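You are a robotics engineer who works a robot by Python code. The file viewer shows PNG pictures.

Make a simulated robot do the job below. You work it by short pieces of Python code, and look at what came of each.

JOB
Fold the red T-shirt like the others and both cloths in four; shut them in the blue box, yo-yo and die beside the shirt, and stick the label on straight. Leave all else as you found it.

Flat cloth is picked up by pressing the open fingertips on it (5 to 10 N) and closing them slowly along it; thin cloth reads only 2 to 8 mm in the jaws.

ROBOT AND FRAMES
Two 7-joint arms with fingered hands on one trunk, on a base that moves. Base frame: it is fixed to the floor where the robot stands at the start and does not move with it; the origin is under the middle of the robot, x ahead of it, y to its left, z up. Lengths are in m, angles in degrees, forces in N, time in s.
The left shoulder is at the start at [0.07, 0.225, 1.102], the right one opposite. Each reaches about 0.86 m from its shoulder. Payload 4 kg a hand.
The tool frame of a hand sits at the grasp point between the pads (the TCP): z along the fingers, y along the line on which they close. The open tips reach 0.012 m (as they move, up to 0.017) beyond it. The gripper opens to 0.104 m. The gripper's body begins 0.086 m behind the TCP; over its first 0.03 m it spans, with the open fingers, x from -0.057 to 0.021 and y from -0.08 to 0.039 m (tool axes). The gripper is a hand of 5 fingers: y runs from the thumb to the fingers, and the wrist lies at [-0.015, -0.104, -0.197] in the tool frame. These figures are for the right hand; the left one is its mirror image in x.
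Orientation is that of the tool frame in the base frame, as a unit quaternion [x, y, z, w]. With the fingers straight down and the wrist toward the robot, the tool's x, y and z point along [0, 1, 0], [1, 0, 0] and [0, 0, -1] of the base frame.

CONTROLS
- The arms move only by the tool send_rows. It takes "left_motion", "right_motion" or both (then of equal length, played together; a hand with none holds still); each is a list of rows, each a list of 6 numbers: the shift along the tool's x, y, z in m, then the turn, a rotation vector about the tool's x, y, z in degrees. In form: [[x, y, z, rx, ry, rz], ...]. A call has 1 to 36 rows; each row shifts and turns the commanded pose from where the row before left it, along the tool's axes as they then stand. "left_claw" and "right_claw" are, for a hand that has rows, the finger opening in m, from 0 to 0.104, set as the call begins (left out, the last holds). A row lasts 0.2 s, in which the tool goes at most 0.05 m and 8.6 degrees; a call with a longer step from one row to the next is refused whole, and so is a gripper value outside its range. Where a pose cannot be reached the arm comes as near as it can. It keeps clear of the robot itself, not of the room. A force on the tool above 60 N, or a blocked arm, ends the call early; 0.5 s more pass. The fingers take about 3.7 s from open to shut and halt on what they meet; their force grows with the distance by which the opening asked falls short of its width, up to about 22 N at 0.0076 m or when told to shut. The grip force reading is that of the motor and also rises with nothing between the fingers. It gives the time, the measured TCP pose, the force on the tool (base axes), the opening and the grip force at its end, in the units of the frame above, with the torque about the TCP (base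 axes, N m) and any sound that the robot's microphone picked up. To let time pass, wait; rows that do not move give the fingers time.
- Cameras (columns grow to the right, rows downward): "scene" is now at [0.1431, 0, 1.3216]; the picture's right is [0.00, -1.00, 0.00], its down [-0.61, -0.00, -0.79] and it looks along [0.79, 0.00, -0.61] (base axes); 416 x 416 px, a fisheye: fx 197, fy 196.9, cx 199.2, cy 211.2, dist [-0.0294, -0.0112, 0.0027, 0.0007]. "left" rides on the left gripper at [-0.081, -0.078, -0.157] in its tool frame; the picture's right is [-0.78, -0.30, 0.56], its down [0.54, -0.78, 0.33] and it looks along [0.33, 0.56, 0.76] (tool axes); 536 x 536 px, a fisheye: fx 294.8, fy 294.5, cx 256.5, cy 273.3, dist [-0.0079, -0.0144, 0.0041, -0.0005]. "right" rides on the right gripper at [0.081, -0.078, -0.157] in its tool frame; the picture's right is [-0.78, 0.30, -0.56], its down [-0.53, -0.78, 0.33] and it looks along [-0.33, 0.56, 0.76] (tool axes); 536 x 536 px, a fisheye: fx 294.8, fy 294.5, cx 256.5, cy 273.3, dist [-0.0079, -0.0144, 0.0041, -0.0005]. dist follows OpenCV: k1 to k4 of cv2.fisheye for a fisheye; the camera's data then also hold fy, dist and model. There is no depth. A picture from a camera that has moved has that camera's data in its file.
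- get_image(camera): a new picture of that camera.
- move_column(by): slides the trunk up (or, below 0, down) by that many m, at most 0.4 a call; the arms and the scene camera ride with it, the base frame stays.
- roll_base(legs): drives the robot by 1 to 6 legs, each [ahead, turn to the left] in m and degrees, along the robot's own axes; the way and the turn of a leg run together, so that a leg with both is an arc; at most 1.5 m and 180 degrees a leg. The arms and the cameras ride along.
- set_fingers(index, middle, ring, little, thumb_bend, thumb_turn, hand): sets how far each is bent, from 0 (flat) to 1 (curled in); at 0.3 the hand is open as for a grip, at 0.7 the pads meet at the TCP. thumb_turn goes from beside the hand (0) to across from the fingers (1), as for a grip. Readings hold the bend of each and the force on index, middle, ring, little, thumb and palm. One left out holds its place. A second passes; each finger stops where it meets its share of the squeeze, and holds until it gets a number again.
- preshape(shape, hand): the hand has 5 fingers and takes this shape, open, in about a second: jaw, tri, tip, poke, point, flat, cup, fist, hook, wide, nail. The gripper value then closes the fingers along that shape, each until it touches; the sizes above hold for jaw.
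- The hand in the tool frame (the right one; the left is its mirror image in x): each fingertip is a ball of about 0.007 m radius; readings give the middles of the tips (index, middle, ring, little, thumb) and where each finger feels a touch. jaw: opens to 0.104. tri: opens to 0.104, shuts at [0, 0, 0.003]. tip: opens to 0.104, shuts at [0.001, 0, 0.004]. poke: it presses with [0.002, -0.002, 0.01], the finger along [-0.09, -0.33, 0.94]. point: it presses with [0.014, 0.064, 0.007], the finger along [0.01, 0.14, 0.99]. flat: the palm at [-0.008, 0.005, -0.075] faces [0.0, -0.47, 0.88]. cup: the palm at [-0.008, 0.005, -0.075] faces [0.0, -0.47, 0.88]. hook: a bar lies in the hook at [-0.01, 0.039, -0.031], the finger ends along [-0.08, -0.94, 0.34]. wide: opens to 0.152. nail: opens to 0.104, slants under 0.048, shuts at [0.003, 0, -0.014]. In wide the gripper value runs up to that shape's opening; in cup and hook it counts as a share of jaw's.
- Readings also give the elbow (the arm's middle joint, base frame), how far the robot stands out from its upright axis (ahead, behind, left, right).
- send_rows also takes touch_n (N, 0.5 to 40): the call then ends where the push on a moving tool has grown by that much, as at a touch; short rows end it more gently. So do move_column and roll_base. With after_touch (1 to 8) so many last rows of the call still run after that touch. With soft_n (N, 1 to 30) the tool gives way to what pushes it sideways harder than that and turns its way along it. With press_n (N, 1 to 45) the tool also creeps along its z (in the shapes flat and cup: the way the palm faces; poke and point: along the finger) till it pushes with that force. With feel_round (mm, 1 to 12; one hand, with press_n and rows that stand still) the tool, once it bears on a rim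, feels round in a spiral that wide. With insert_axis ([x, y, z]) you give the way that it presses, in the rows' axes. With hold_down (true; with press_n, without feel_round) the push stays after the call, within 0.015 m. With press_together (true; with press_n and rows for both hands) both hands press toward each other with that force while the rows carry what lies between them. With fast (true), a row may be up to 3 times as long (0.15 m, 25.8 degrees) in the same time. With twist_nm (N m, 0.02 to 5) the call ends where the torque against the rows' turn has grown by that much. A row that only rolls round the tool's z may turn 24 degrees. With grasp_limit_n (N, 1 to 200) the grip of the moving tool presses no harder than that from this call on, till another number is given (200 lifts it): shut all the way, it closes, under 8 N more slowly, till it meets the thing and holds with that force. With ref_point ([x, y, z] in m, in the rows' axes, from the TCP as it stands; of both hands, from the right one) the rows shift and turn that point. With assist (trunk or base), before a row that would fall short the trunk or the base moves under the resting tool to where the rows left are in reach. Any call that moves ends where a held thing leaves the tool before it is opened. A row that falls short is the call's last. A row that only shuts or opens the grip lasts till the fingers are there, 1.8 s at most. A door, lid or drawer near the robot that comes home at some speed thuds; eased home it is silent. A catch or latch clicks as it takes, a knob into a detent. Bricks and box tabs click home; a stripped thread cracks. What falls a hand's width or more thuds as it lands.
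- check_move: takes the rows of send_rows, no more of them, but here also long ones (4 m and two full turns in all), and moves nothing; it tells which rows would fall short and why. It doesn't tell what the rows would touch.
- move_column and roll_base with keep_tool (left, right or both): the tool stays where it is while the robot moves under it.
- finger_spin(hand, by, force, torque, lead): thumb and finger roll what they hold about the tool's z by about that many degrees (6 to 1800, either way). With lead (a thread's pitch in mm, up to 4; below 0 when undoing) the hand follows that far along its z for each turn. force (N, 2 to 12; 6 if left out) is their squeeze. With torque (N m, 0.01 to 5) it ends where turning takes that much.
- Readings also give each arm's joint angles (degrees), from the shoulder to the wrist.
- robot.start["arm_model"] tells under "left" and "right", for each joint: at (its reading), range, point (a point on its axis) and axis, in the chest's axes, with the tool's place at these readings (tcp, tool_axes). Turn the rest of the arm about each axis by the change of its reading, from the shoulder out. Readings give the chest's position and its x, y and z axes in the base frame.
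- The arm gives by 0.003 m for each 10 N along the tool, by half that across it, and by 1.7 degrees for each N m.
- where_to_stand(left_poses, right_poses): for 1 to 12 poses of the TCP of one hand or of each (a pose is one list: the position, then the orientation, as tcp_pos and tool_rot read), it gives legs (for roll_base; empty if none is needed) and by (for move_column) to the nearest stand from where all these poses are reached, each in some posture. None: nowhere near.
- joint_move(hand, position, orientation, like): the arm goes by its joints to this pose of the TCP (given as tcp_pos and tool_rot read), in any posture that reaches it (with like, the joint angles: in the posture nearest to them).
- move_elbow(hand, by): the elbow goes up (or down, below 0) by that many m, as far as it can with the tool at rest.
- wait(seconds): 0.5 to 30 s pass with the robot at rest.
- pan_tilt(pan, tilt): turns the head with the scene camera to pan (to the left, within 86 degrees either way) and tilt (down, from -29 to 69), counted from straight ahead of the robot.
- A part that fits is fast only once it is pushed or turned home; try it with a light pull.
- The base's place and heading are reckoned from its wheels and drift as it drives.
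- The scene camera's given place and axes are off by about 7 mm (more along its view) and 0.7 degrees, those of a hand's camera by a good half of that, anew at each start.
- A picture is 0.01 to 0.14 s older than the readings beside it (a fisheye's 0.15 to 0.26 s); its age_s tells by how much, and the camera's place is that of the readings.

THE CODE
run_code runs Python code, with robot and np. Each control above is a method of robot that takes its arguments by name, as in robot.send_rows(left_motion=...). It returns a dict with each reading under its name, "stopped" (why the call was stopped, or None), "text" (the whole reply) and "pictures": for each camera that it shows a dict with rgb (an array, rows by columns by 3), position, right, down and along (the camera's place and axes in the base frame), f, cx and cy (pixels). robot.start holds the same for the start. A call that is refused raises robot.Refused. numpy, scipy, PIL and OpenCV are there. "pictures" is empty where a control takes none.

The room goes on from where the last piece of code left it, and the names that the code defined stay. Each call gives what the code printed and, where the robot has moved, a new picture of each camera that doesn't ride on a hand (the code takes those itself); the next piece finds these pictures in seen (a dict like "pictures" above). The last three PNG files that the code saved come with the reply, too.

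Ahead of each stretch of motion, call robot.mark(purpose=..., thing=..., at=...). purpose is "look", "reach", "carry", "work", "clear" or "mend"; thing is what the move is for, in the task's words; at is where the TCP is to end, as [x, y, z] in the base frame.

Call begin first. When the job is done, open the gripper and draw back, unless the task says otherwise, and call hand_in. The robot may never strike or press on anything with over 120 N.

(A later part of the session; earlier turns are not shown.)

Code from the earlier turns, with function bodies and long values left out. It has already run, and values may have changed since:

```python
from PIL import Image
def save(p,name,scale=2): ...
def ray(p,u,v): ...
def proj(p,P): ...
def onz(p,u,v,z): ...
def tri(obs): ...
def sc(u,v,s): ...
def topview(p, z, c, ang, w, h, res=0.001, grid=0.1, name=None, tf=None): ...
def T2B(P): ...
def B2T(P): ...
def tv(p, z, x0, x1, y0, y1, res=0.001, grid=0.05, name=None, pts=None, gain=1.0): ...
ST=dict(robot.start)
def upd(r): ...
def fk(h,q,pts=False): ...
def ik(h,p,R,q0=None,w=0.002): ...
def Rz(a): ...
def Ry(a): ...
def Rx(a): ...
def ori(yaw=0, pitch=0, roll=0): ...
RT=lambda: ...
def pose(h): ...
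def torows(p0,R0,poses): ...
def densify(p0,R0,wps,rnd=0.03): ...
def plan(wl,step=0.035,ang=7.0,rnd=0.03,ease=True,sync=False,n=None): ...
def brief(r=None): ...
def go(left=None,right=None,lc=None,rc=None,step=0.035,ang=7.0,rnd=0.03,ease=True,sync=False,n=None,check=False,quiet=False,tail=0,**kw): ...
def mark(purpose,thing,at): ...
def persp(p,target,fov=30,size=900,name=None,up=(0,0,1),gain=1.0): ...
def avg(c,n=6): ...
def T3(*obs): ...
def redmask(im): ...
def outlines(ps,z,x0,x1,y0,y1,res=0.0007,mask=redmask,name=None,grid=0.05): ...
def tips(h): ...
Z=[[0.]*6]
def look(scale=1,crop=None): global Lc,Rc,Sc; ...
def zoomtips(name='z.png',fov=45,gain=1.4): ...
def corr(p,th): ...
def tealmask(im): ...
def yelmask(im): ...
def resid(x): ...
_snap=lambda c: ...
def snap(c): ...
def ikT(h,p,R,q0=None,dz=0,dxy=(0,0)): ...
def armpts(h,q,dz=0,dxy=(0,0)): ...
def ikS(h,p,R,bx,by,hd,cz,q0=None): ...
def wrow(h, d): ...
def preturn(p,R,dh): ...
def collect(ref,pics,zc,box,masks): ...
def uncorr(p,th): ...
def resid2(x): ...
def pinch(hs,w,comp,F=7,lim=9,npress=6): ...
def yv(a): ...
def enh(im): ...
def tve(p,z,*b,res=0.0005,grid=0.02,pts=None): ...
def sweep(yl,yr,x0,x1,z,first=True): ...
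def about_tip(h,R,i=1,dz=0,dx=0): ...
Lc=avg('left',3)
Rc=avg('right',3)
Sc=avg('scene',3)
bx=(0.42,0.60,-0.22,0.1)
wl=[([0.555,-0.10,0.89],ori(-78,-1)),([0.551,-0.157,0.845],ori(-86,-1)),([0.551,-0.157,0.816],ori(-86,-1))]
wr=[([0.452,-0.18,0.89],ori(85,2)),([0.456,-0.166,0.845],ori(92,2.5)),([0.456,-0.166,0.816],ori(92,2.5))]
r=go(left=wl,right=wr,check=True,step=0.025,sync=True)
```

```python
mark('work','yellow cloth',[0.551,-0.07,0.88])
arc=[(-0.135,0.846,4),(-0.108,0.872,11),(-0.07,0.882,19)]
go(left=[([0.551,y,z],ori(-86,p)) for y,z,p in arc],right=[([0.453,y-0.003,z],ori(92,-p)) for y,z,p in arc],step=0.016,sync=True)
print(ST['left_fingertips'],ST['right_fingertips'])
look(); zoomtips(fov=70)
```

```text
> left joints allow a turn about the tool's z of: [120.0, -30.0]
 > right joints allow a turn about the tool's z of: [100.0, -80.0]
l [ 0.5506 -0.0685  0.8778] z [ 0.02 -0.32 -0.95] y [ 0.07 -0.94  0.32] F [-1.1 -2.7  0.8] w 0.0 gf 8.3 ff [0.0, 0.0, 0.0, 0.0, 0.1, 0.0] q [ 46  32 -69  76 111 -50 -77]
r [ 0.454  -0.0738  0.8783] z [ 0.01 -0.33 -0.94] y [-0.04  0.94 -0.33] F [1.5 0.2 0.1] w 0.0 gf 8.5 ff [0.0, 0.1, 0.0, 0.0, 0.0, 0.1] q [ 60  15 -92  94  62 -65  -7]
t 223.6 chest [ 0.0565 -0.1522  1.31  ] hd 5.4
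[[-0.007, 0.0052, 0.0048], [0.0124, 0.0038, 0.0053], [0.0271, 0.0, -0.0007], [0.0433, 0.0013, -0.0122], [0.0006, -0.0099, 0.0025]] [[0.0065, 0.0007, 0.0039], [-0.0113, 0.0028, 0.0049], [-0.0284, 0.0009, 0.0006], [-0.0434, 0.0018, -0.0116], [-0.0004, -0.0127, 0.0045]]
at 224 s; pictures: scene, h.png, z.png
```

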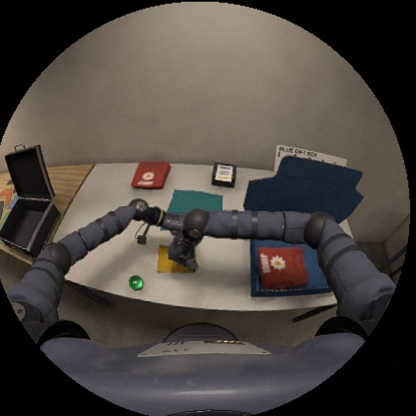

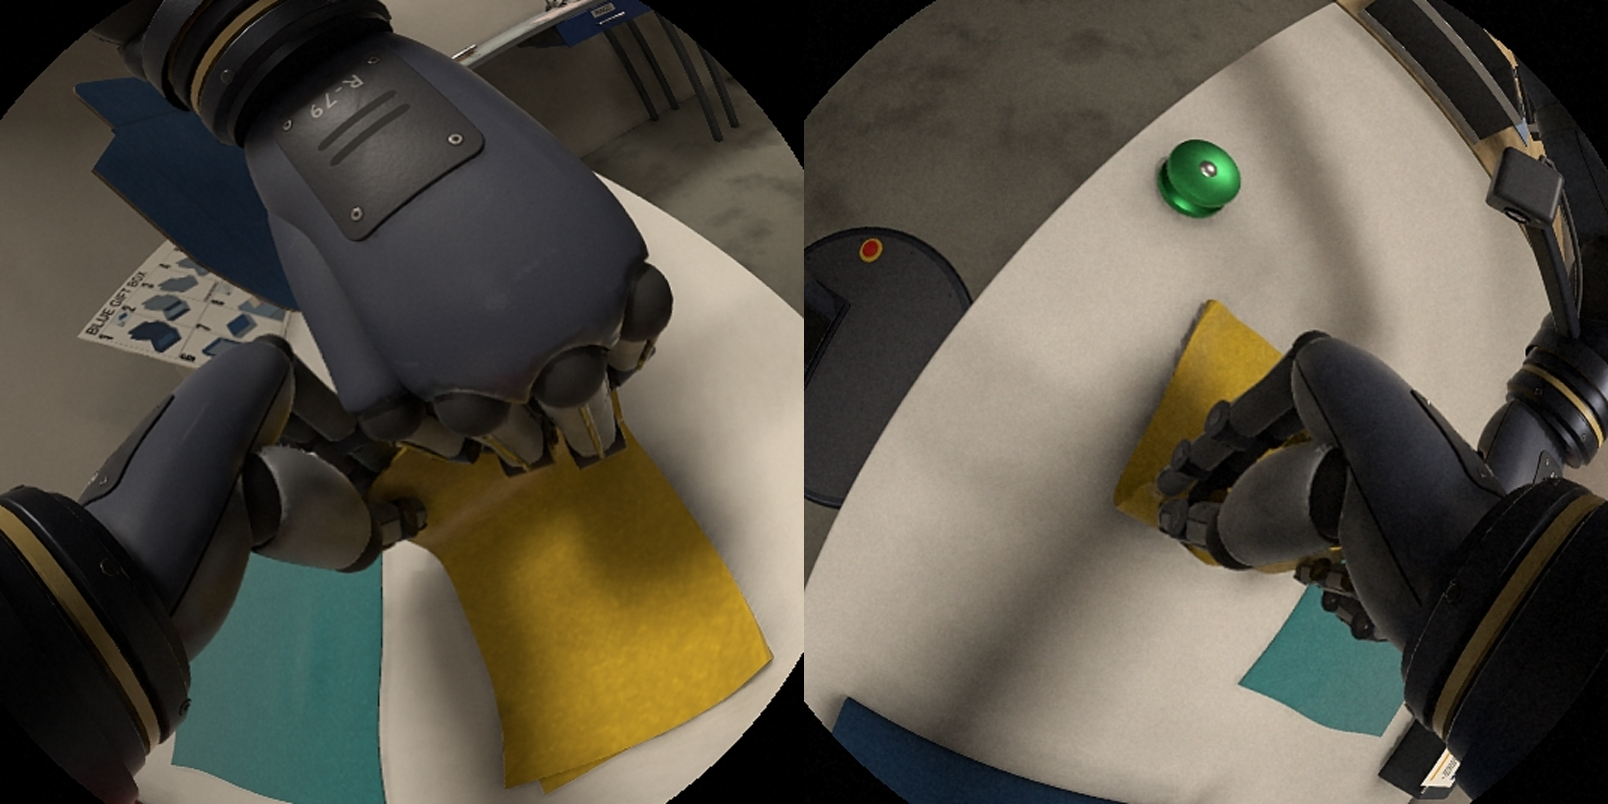

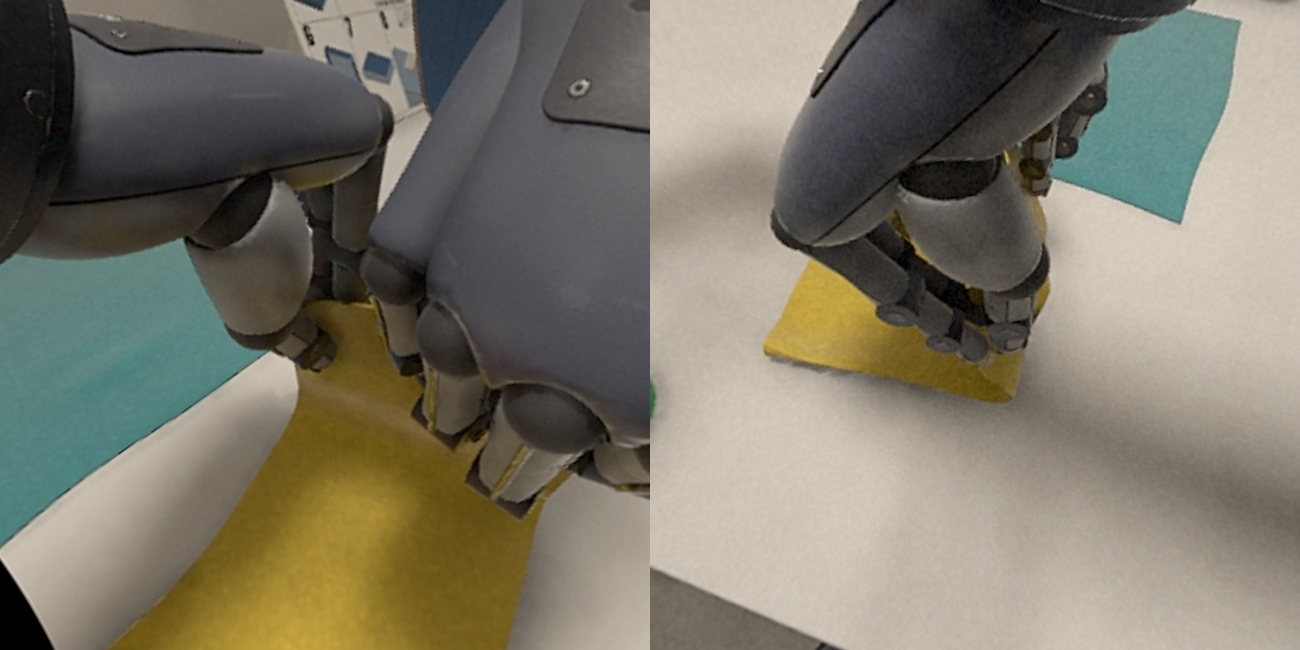

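```python
mark('work','yellow cloth',[0.547,0.005,0.835])
arc=[(-0.035,0.873,26),(-0.010,0.856,32),(0.002,0.836,36)]
wl=[([0.549-0.001*i,y,z],ori(-86,p)) for i,(y,z,p) in enumerate(arc)]; wr=[([0.451-0.002*i,y-0.002,z],ori(92,-p)) for i,(y,z,p) in enumerate(arc)]
r=go(left=wl,right=wr,step=0.016,sync=True,check=True)
if 'every row' in r['text']:
    go(left=wl,right=wr,step=0.016,sync=True)
    look(); Sc=avg('scene',3)
    bx=(0.40,0.60,-0.14,0.1)
    Image.fromarray(np.hstack([tv(p,0.804,*bx,0.00045,0.02) for p in(Lc,Rc,Sc)])).save('t.png')
```

```text
8 rows: every row is in reach
left fingertips at the last pose, as now bent (base frame): [[0.392, 0.372, 0.835], [0.405, 0.387, 0.834], [0.41, 0.402, 0.836], [0.416, 0.418, 0.846], [0.387, 0.386, 0.828]]
right fingertips at the last pose, as now bent (base frame): [[0.317, 0.304, 0.832], [0.329, 0.318, 0.83], [0.34, 0.331, 0.834], [0.345, 0.347, 0.844], [0.331, 0.302, 0.84]]
 > left joints allow a turn about the tool's z of: [80.0, -90.0]
 > right joints allow a turn about the tool's z of: [60.0, -20.0]
l [0.5465 0.0033 0.8358] z [ 0.04 -0.58 -0.81] y [ 0.05 -0.81  0.59] F [-2.3 -0.3  2.8] w 0.0 gf 9.2 ff [0.0, 0.1, 0.0, 0.0, 0.0, 0.0] q [  36   29  -55   52  132  -70 -111]
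r [ 0.4481 -0.0001  0.8356] z [ 0.02 -0.59 -0.81] y [-0.03  0.81 -0.59] F [2.  0.6 0.3] w 0.0 gf 9.0 ff [0.0, 0.0, 0.0, 0.1, 0.0, 0.0] q [ 56 -11 -93  62  59 -77 -10]
t 225.8 chest [ 0.0567 -0.1519  1.31  ] hd 5.4
at 226 s; pictures: scene, h.png, t.png
```

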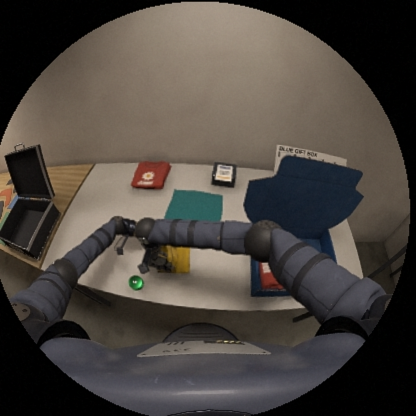

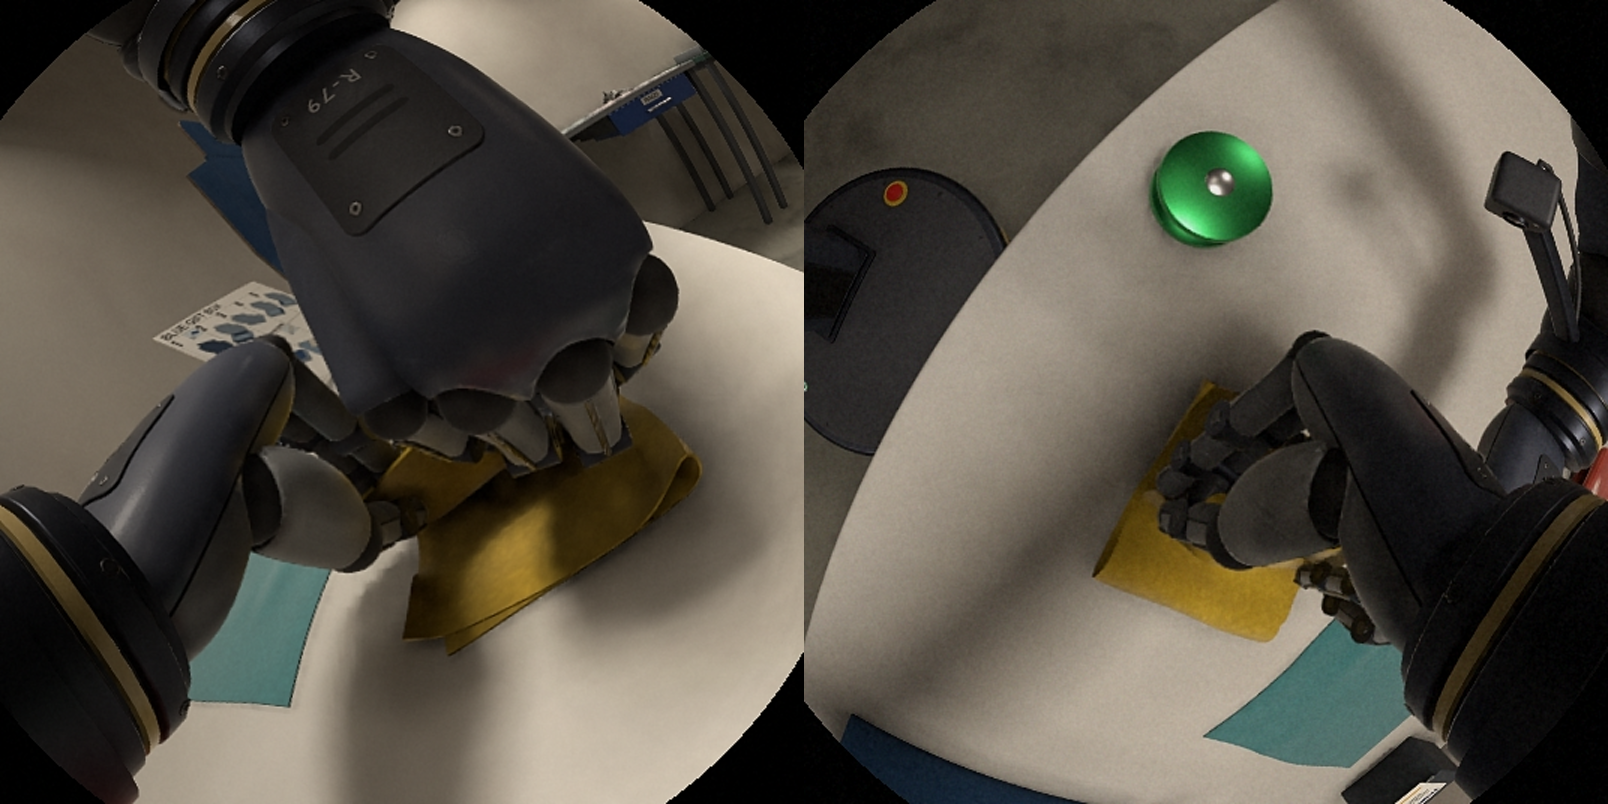

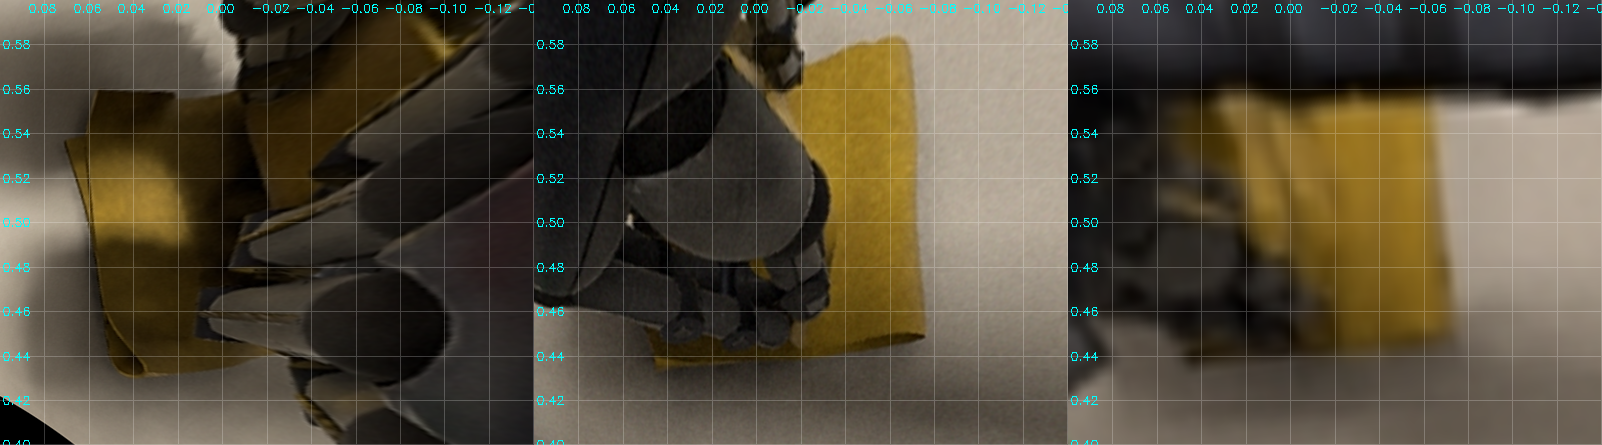

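```python
wl=[([0.544,0.018,0.830],ori(-86,36))]; wr=[([0.446,0.013,0.830],ori(92,-33))]
wl2=[([0.544,0.04,0.829],ori(-86,22)),([0.544,0.085,0.829],ori(-86,10)),([0.55,0.11,0.90],ori(-70,5))]
wr2=[([0.446,0.035,0.829],ori(92,-15)),([0.448,0.07,0.830],ori(92,0)),([0.45,0.03,0.92],ori(90,0))]
r=go(left=wl+wl2,right=wr+wr2,step=0.016,sync=True,check=True)
if 'every row' in r['text']:
    go(left=wl,right=wr,step=0.012,quiet=True)
    mark('clear','yellow cloth',[0.55,0.11,0.9])
    rows,_=plan({'left':wl2,'right':wr2},step=0.014,ang=5,rnd=0.012,sync=True)
    r=upd(robot.send_rows(left_motion=Z*2+rows['left'],right_motion=Z*2+rows['right'],left_claw=0.022,right_claw=0.022)); brief(r)
    look(); Sc=avg('scene',3)
    bx=(0.40,0.60,-0.12,0.12)
    Image.fromarray(np.hstack([tve(p,0.806,*bx,res=0.00045) for p in(Lc,Rc,Sc)])).save('t.png')
```

```text
15 rows: every row is in reach
left fingertips at the last pose, as now bent (base frame): [[0.322, 0.453, 0.896], [0.33, 0.47, 0.895], [0.332, 0.486, 0.9], [0.339, 0.5, 0.912], [0.312, 0.466, 0.896]]
right fingertips at the last pose, as now bent (base frame): [[0.296, 0.329, 0.916], [0.308, 0.343, 0.915], [0.321, 0.353, 0.919], [0.331, 0.364, 0.932], [0.311, 0.324, 0.916]]
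 > left joints allow a turn about the tool's z of: [130.0, -30.0]
 > right joints allow a turn about the tool's z of: [90.0, -90.0]
l [0.5507 0.1085 0.8998] z [ 0.04 -0.08 -1.  ] y [ 0.35 -0.93  0.09] F [ 0.6  0.4 -0.1] w 0.0226 gf 0.1 ff [0.0, 0.1, 0.1, 0.1, 0.1, 0.0] q [ 50  53 -70  86 104 -48 -62]
r [0.4491 0.0299 0.9202] z [ 0.    0.01 -1.  ] y [0.   1.   0.01] F [-1.2  0.  -1.2] w 0.0238 gf 0.1 ff [0.0, 0.0, 0.1, 0.1, 0.0, 0.0] q [ 53  10 -81  93  58 -56  -7]
t 231.5 chest [ 0.0566 -0.1516  1.3086] hd 5.4
at 232 s; pictures: scene, h.png, t.png
```

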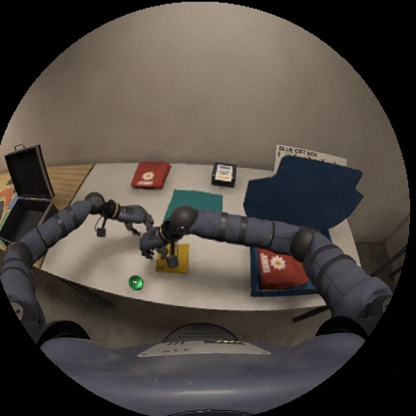

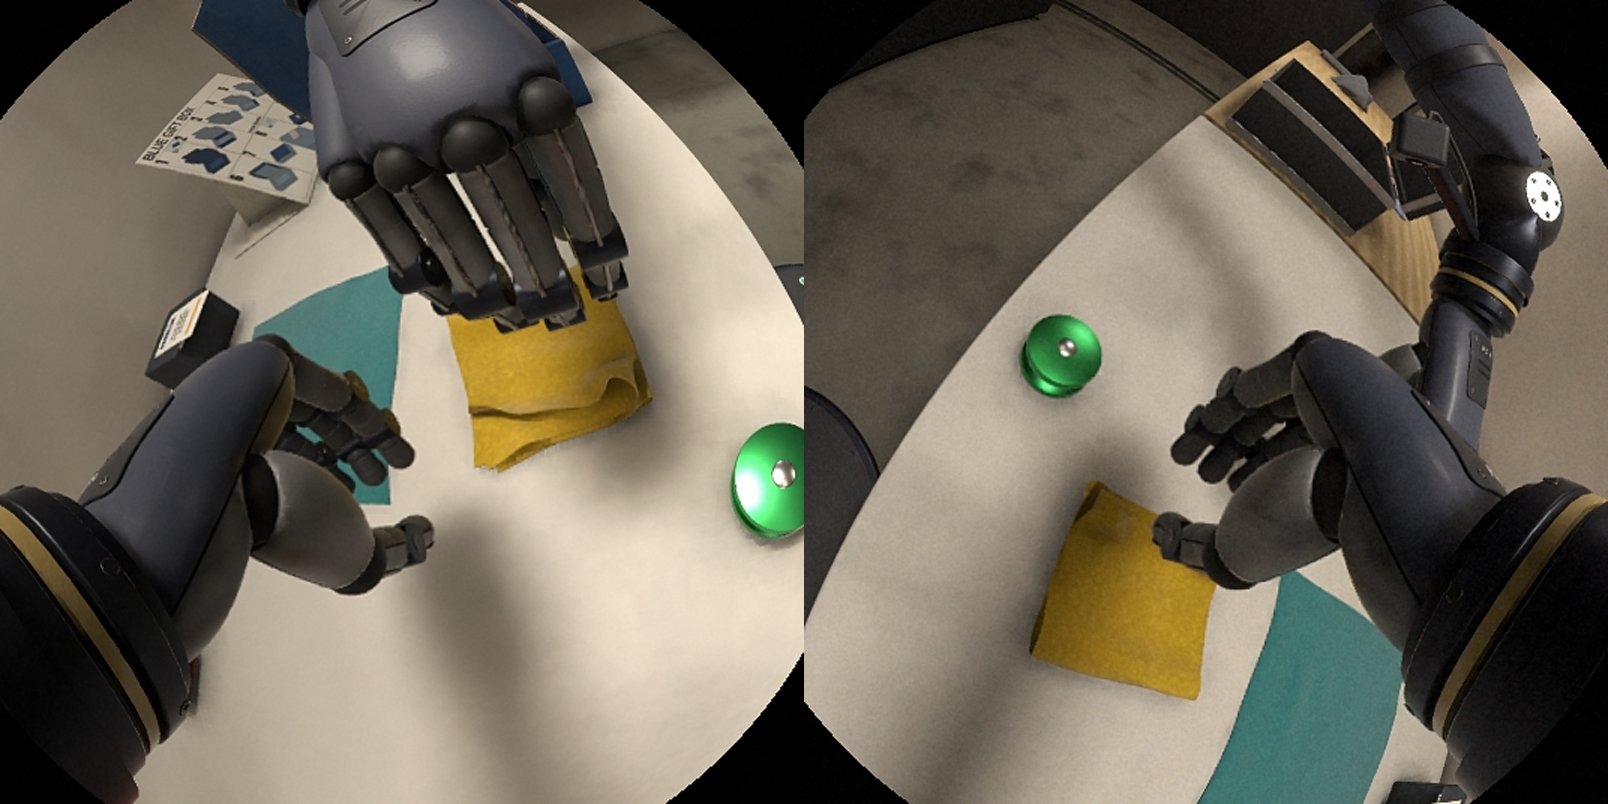

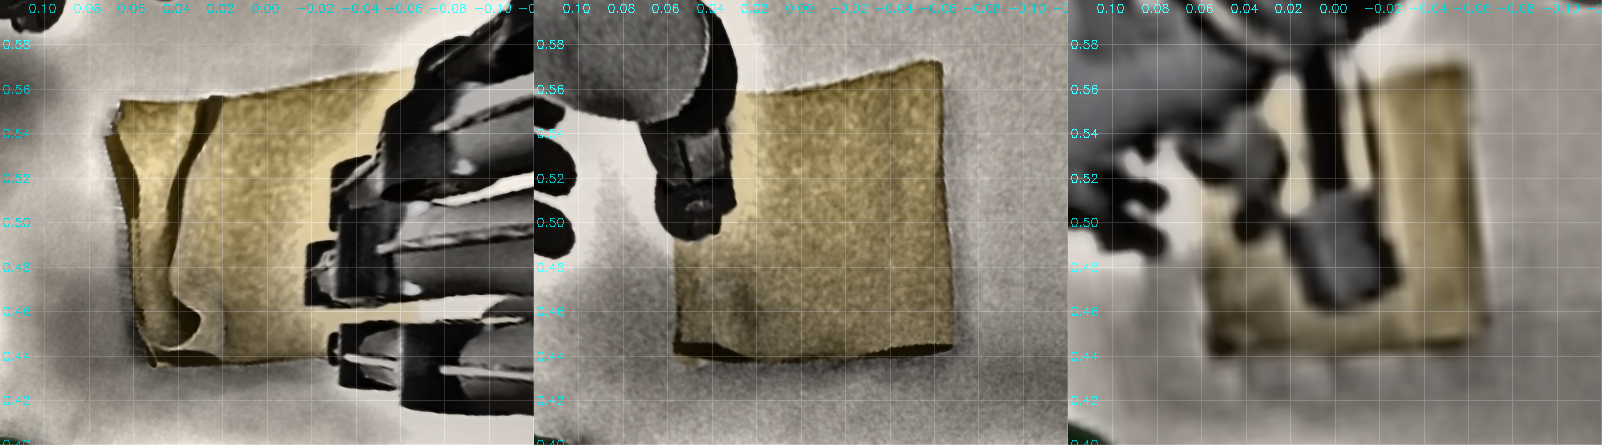

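```python
mark('reach','yellow cloth',[0.505,-0.045,0.816])
go(right=[([0.49,-0.07,0.90],ori(90,2))],rc=0.045,step=0.025)
Lc=avg('left',5);Rc=avg('right',5);Sc=avg('scene',5)
c=persp(Lc,[0.50,0.02,0.81],42,800,gain=1.2)['rgb'];d=persp(Rc,[0.50,0.0,0.81],42,800,gain=1.4)['rgb']
Image.fromarray(np.hstack([c,d])).save('z.png')
Image.fromarray(np.hstack([tve(p,0.81,*bx,res=0.00045) for p in(Lc,Rc,Sc)])).save('t.png')
```

```text
> right joints allow a turn about the tool's z of: [130.0, -160.0]
l [0.5509 0.1082 0.8998] z [ 0.03 -0.08 -1.  ] y [ 0.35 -0.93  0.09] F [0.4 0.1 0.2] w 0.0226 gf 0.2 ff [0.0, 0.0, 0.1, 0.0, 0.0, 0.1] q [ 50  53 -70  86 104 -48 -62]
r [ 0.4898 -0.0703  0.9005] z [-0.01  0.04 -1.  ] y [-0.    1.    0.04] F [0.2 0.5 0.8] w 0.0455 gf 0.1 ff [0.0, 0.0, 0.0, 0.0, 0.0, 0.0] q [ 51  26 -78  96  69 -51 -23]
t 233.3 chest [ 0.0566 -0.1521  1.3086] hd 5.4
at 233 s; pictures: scene, z.png, t.png
```

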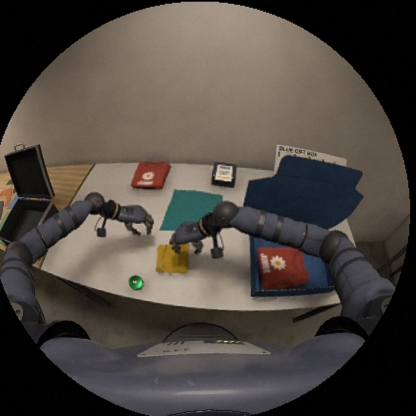

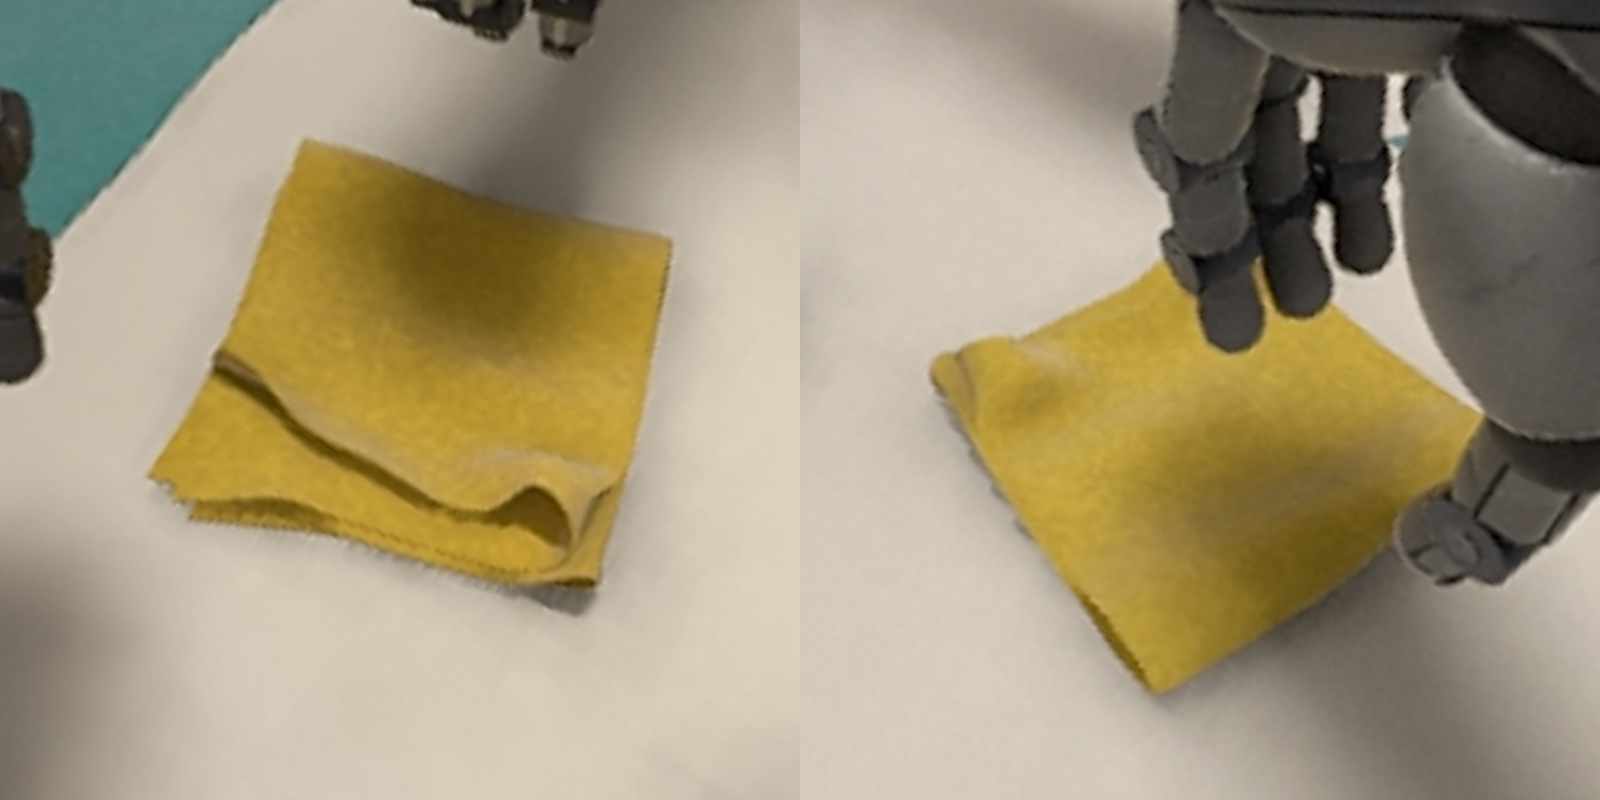

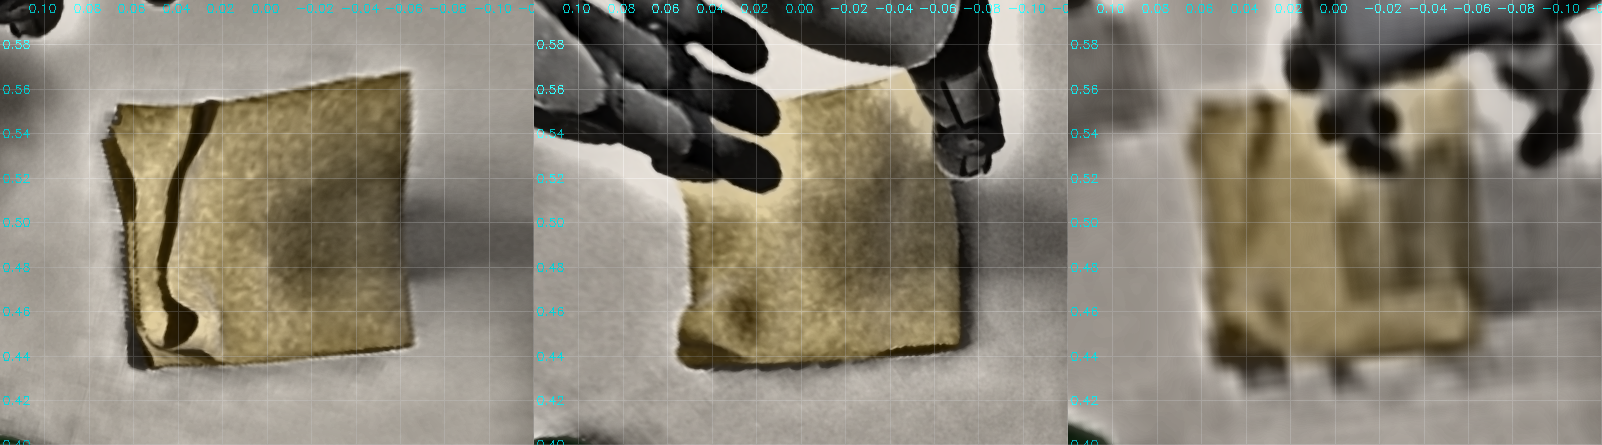

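```python
Lc=avg('left',12);Rc=avg('right',12)
c=persp(Lc,[0.54,0.035,0.81],17,800,gain=1.2)['rgb'];d=persp(Rc,[0.535,0.02,0.81],20,800,gain=1.4)['rgb']
Image.fromarray(np.hstack([c,d])).save('z.png')
print(B2T(Lc['position']),B2T(Rc['position']))
```

```text
[0.4418 0.1652 1.0513] [ 0.4058 -0.1572  1.0574]
at 233 s; pictures: z.png
```

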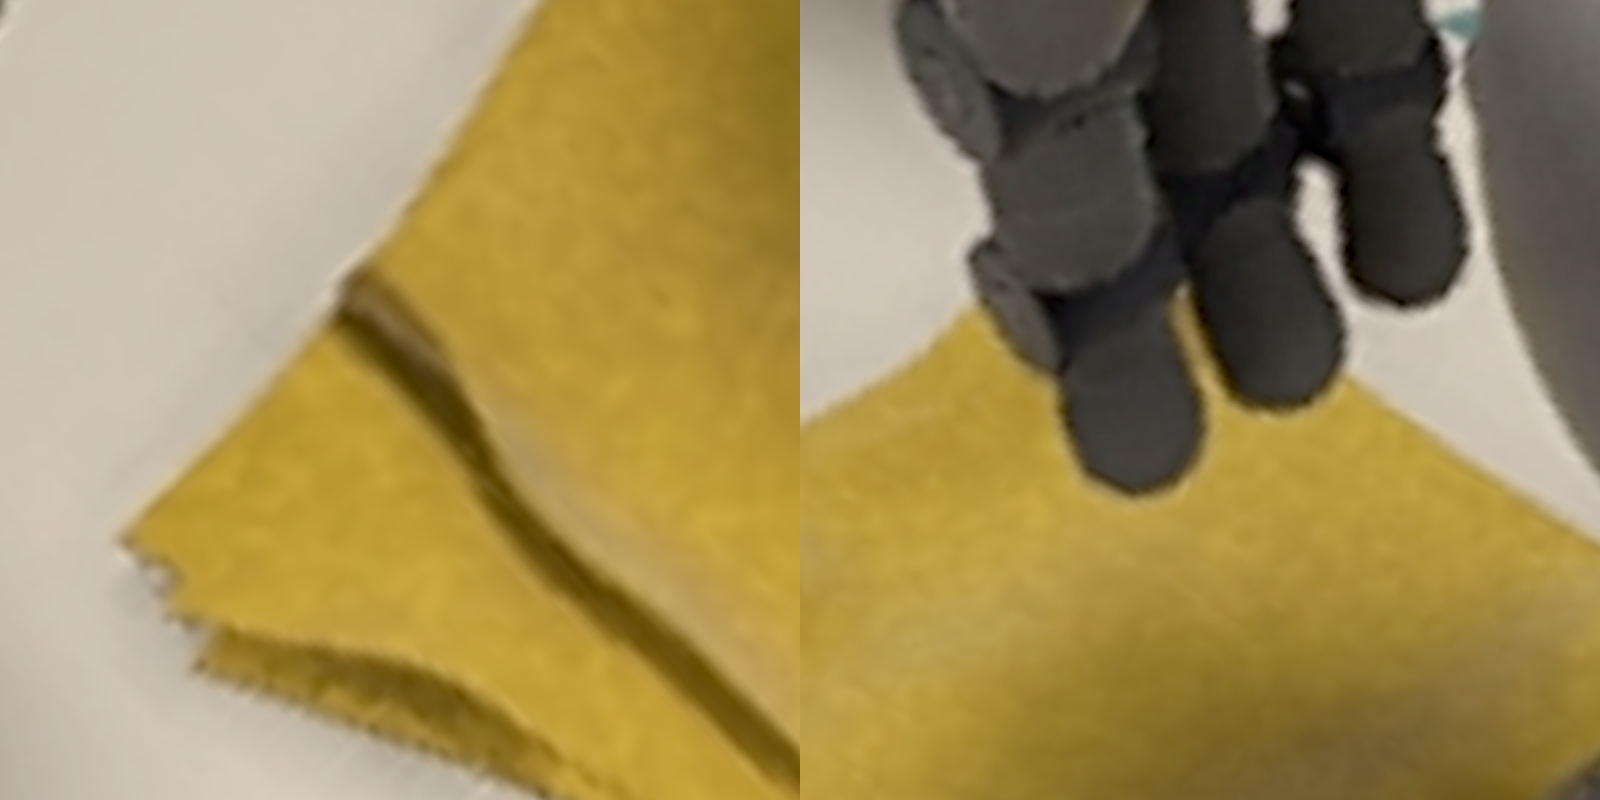

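```python
mark('work','yellow cloth',[0.527,0.0,0.817])
go(right=[([0.527,-0.028,0.85],ori(90,3)),([0.527,-0.025,0.819],ori(90,3))],step=0.02,quiet=True)
r=upd(robot.send_rows(right_motion=Z*4,press_n=3.5)); print(tips('right')[[0,1,4]])
go(right=[(pose('right')[0]+[0,0.026,-0.001],ori(90,1.6))],n=9,ease=False,rc=0.097,press_n=3.5,tail=1)
print(tips('right')[[0,1,4]])
mark('reach','yellow cloth',[0.505,-0.045,0.816])
go(right=[([0.527,0.001,0.85],None),([0.505,-0.045,0.875],ori(90,3))],step=0.02,rc=0.097)
Lc=avg('left',5);Rc=avg('right',5)
c=persp(Lc,[0.50,0.02,0.81],42,800,gain=1.2)['rgb'];d=persp(Rc,[0.50,0.0,0.81],48,800,gain=1.4)['rgb']
Image.fromarray(np.hstack([c,d])).save('z.png')
Image.fromarray(np.hstack([tve(p,0.808,*bx,res=0.00045) for p in(Lc,Rc)])).save('t.png')
```

```text
[[ 0.522   0.0047  0.8156]
 [ 0.5386  0.0056  0.817 ]
 [ 0.5279 -0.0539  0.8129]]
 > right joints allow a turn about the tool's z of: [90.0, -50.0]
l [0.5506 0.1082 0.8999] z [ 0.03 -0.08 -1.  ] y [ 0.35 -0.93  0.09] F [0.6 0.9 0.4] w 0.0226 gf 0.0 ff [0.1, 0.0, 0.0, 0.0, 0.0, 0.0] q [ 50  53 -70  86 104 -48 -62]
r [0.5273 0.0018 0.8123] z [-0.    0.04 -1.  ] y [0.   1.   0.04] F [ 0.2 -1.7  3.8] w 0.0937 gf 0.0 ff [0.1, 0.0, 0.0, 0.1, 0.1, 0.0] q [ 48   8 -79  65  74 -43 -39]
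t 238.7 chest [ 0.0562 -0.1521  1.3084] hd 5.4
[[ 0.5221  0.058   0.8106]
 [ 0.5389  0.0568  0.8101]
 [ 0.5271 -0.0554  0.8075]]
 > right joints allow a turn about the tool's z of: [120.0, -120.0]
l [0.5509 0.1085 0.8997] z [ 0.03 -0.08 -1.  ] y [ 0.35 -0.93  0.09] F [0.4 0.6 0.6] w 0.0226 gf 0.0 ff [0.0, 0.0, 0.0, 0.0, 0.1, 0.0] q [ 50  53 -70  86 104 -48 -62]
r [ 0.5054 -0.045   0.8738] z [ 0.    0.04 -1.  ] y [-0.01  1.    0.04] F [-0.5 -0.1 -0.2] w 0.094 gf 0.0 ff [0.1, 0.1, 0.0, 0.0, 0.1, 0.1] q [ 50  20 -78  87  70 -48 -28]
t 240.5 chest [ 0.0567 -0.1518  1.3084] hd 5.4
at 241 s; pictures: scene, z.png, t.png
```

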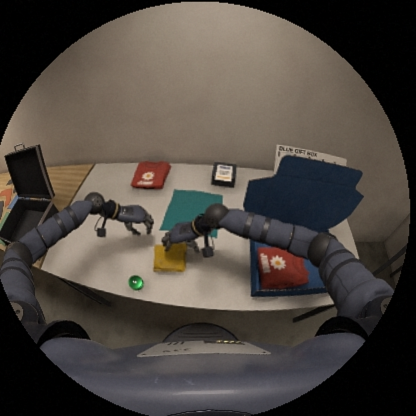

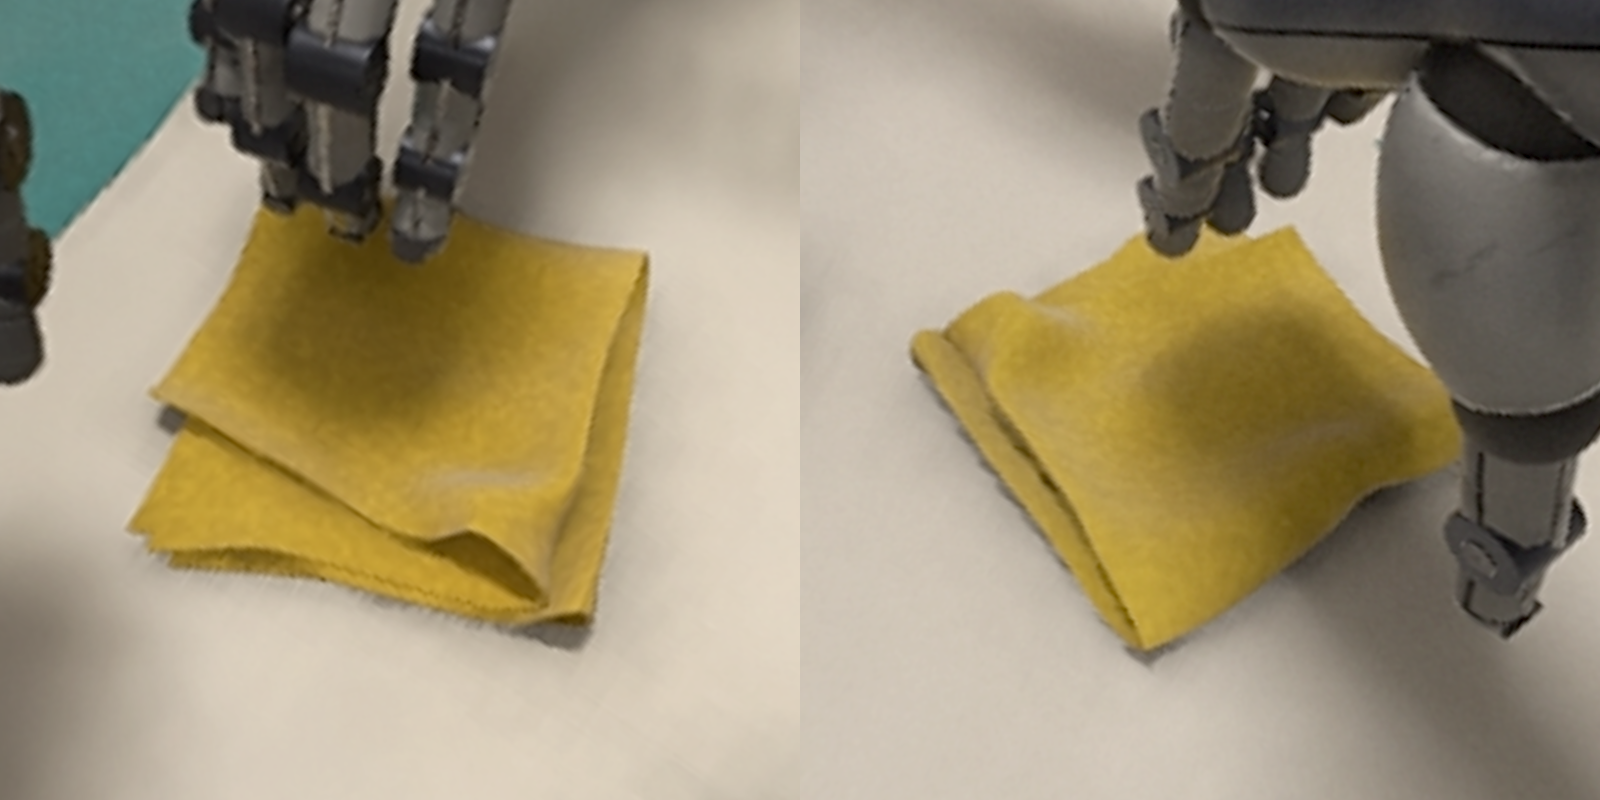

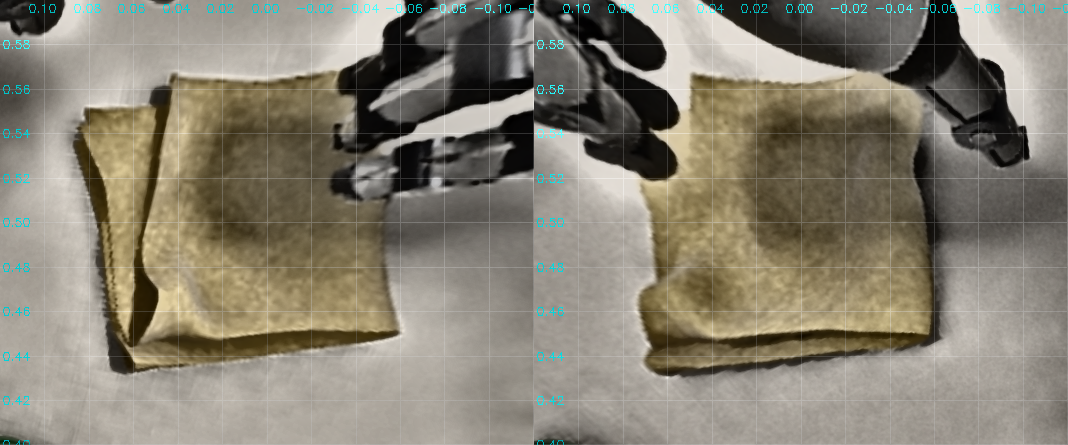

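```python
mark('mend','yellow cloth',[0.555,0.03,0.821])
Rl=ori(-12,-25)
wl=[([0.565,0.045,0.87],ori(-25,-20)),([0.560,0.030,0.84],Rl),([0.558,0.030,0.8212],Rl)]
wr=[([0.49,-0.09,0.885],ori(90,3)),([0.485,-0.10,0.885],ori(90,3)),([0.485,-0.10,0.884],ori(90,3))]
r=go(left=wl,right=wr,check=True,step=0.02,sync=True)
if 'every row' in r['text']:
    go(left=wl,right=wr,step=0.02,sync=True,rnd=0.015,lc=0.026,rc=0.045)
    print(tips('left')[[0,1,4]])
    go(left=[([0.553,0.030,0.8205],Rl)],n=5,lc=0,tail=3,grasp_limit_n=8)
    print(ST['left_fingertips'])
    look(); 
    c=persp(Lc,[0.55,0.03,0.815],40,700,gain=1.3)['rgb'];d=persp(Rc,[0.53,0.02,0.815],36,700,gain=1.4)['rgb']
    Image.fromarray(np.hstack([c,d])).save('z.png')
```

```text
13 rows: every row is in reach
left fingertips at the last pose, as now bent (base frame): [[0.396, 0.411, 0.811], [0.387, 0.426, 0.81], [0.38, 0.442, 0.814], [0.378, 0.458, 0.824], [0.365, 0.399, 0.827]]
right fingertips at the last pose, as now bent (base frame): [[0.375, 0.301, 0.883], [0.388, 0.313, 0.883], [0.399, 0.324, 0.887], [0.412, 0.333, 0.905], [0.457, 0.225, 0.879]]
 > left joints allow a turn about the tool's z of: [80.0, -100.0]
 > right joints allow a turn about the tool's z of: [130.0, -140.0]
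l [0.5578 0.0295 0.8213] z [-0.42  0.09 -0.91] y [ 0.88 -0.2  -0.42] F [2.1 0.6 1.3] w 0.0264 gf 0.0 ff [0.0, 0.0, 0.0, 0.0, 0.1, 0.0] q [ 55  30 -83  79  54 -64  36]
r [ 0.4852 -0.1     0.884 ] z [ 0.    0.05 -1.  ] y [0.   1.   0.05] F [-0.2  0.9  0. ] w 0.0452 gf 0.1 ff [0.0, 0.0, 0.0, 0.1, 0.0, 0.0] q [ 48  31 -78  98  70 -48 -26]
t 243.5 chest [ 0.0565 -0.1518  1.3094] hd 5.4
[[0.5728 0.02   0.8087]
 [0.5758 0.037  0.8091]
 [0.5381 0.0334 0.8275]]
 > left_mean force: [0.6, 1.71, 1.2]
 > right_mean force: [-0.73, 0.51, -0.02]
 > left joints allow a turn about the tool's z of: [80.0, -110.0]
l [0.5531 0.0305 0.821 ] z [-0.42  0.08 -0.91] y [ 0.89 -0.19 -0.42] F [1.5 0.6 1.2] w 0.0 gf 7.9 ff [0.0, 0.1, 0.0, 0.0, 0.0, 0.0] q [ 54  30 -83  80  54 -64  38]
r [ 0.4853 -0.0999  0.884 ] z [ 0.    0.05 -1.  ] y [0.   1.   0.05] F [-0.2  0.8  0. ] w 0.0452 gf 0.0 ff [0.0, 0.1, 0.1, 0.0, 0.0, 0.0] q [ 48  31 -78  98  70 -48 -26]
t 245.5 chest [ 0.0565 -0.1519  1.3094] hd 5.4
[[-0.0071, 0.0035, 0.0042], [0.0112, 0.0001, 0.0049], [0.0278, -0.0012, 0.0006], [0.0438, 0.0026, -0.0121], [-0.0001, -0.0037, 0.003]]
at 246 s; pictures: scene, h.png, z.png
```

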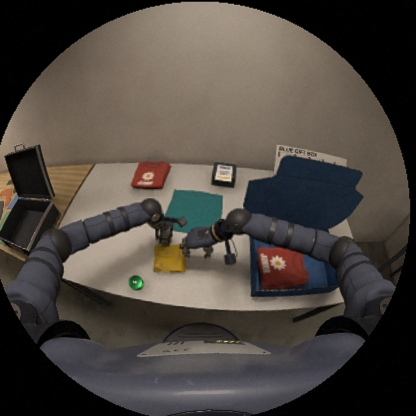

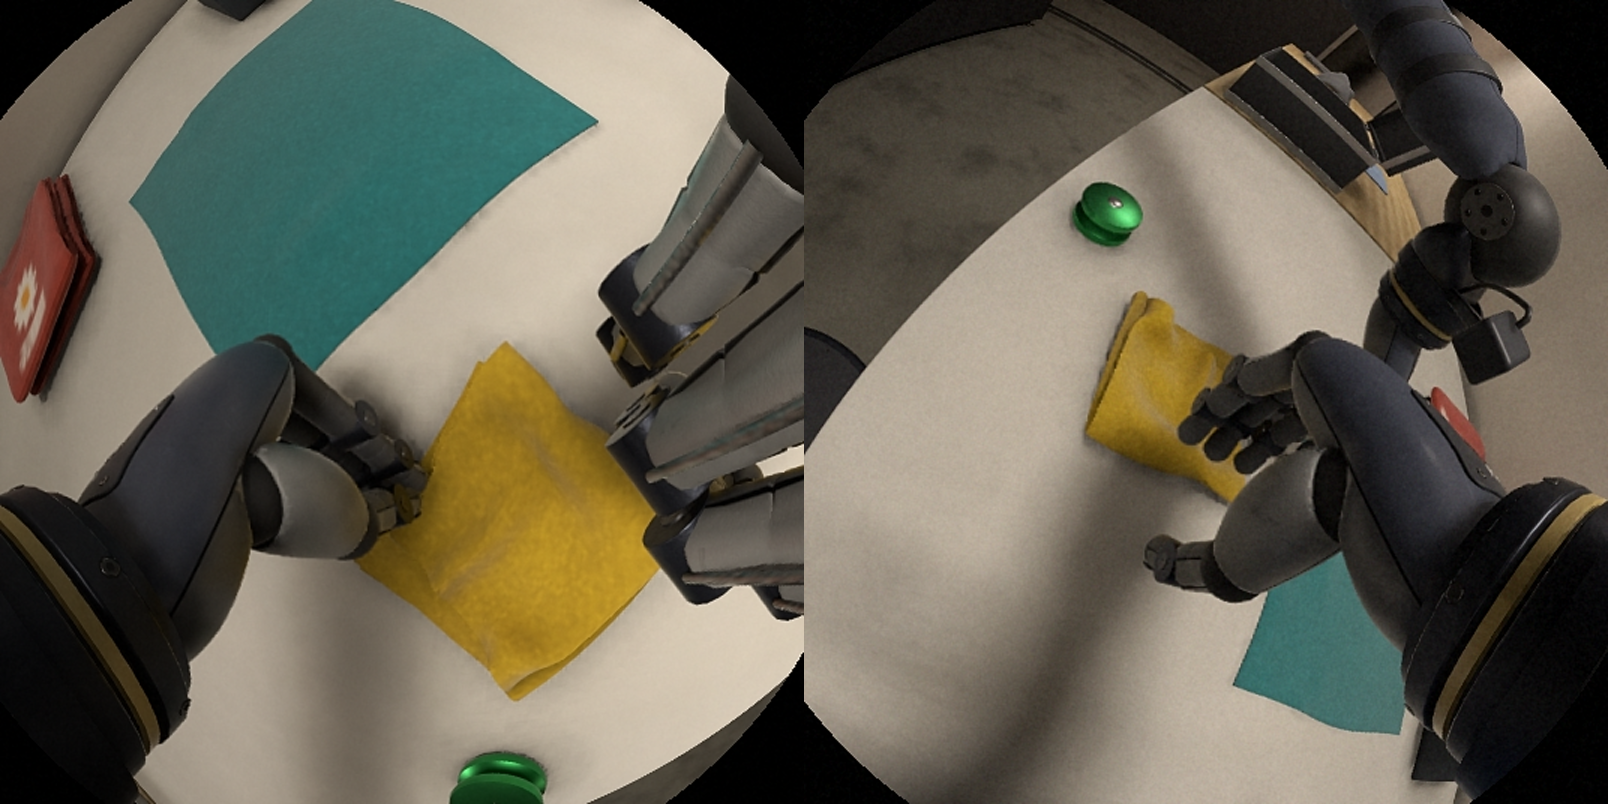

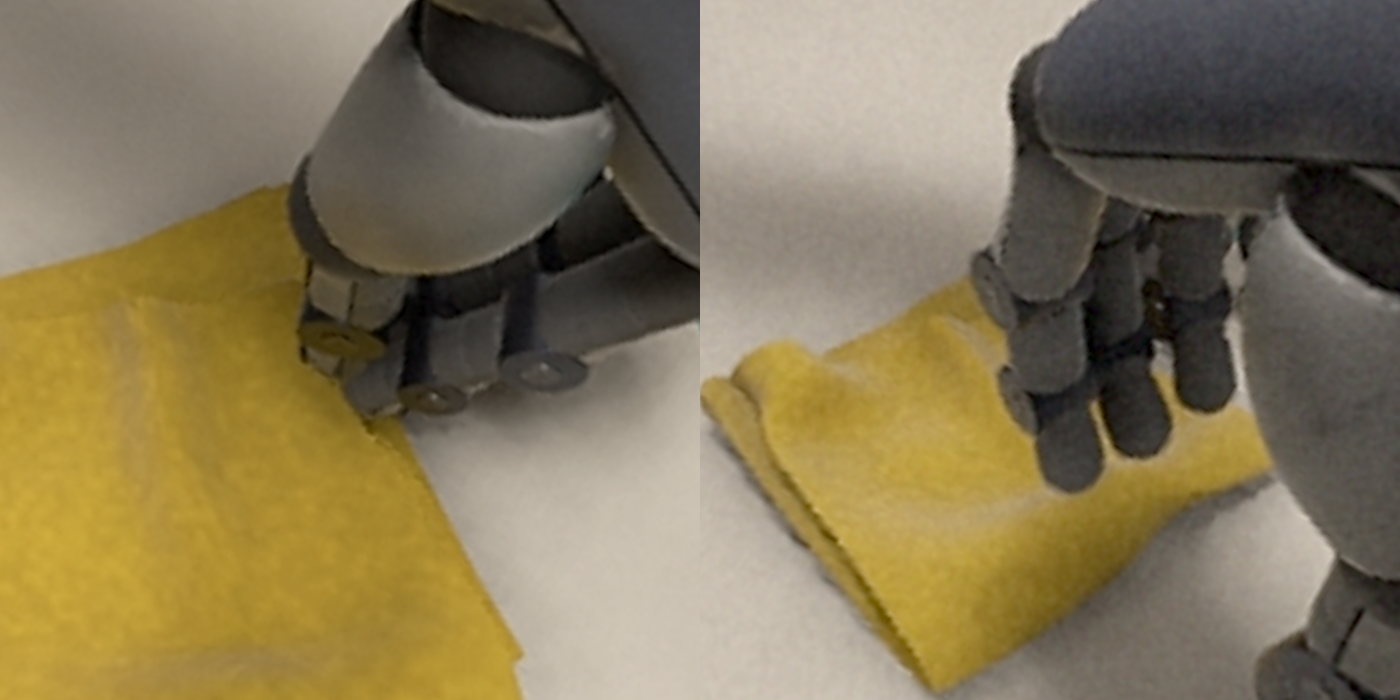

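```python
Lc=avg('left',8);Rc=avg('right',8);Sc=avg('scene',8)
bx=(0.41,0.60,-0.08,0.11)
Image.fromarray(np.hstack([tve(p,0.813,*bx,res=0.00036,pts=tips('left')) for p in(Lc,Rc,Sc)])).save('t.png')
print(tips('left'),B2T(Lc['position']),B2T(Rc['position']))
```

```text
[[0.553  0.0233 0.8157]
 [0.5535 0.0419 0.8165]
 [0.5575 0.058  0.8209]
 [0.5695 0.0719 0.8307]
 [0.5486 0.0314 0.8199]] [ 0.534  -0.0481  0.9982] [ 0.3995 -0.1888  1.0387]
at 255 s; pictures: t.png
```

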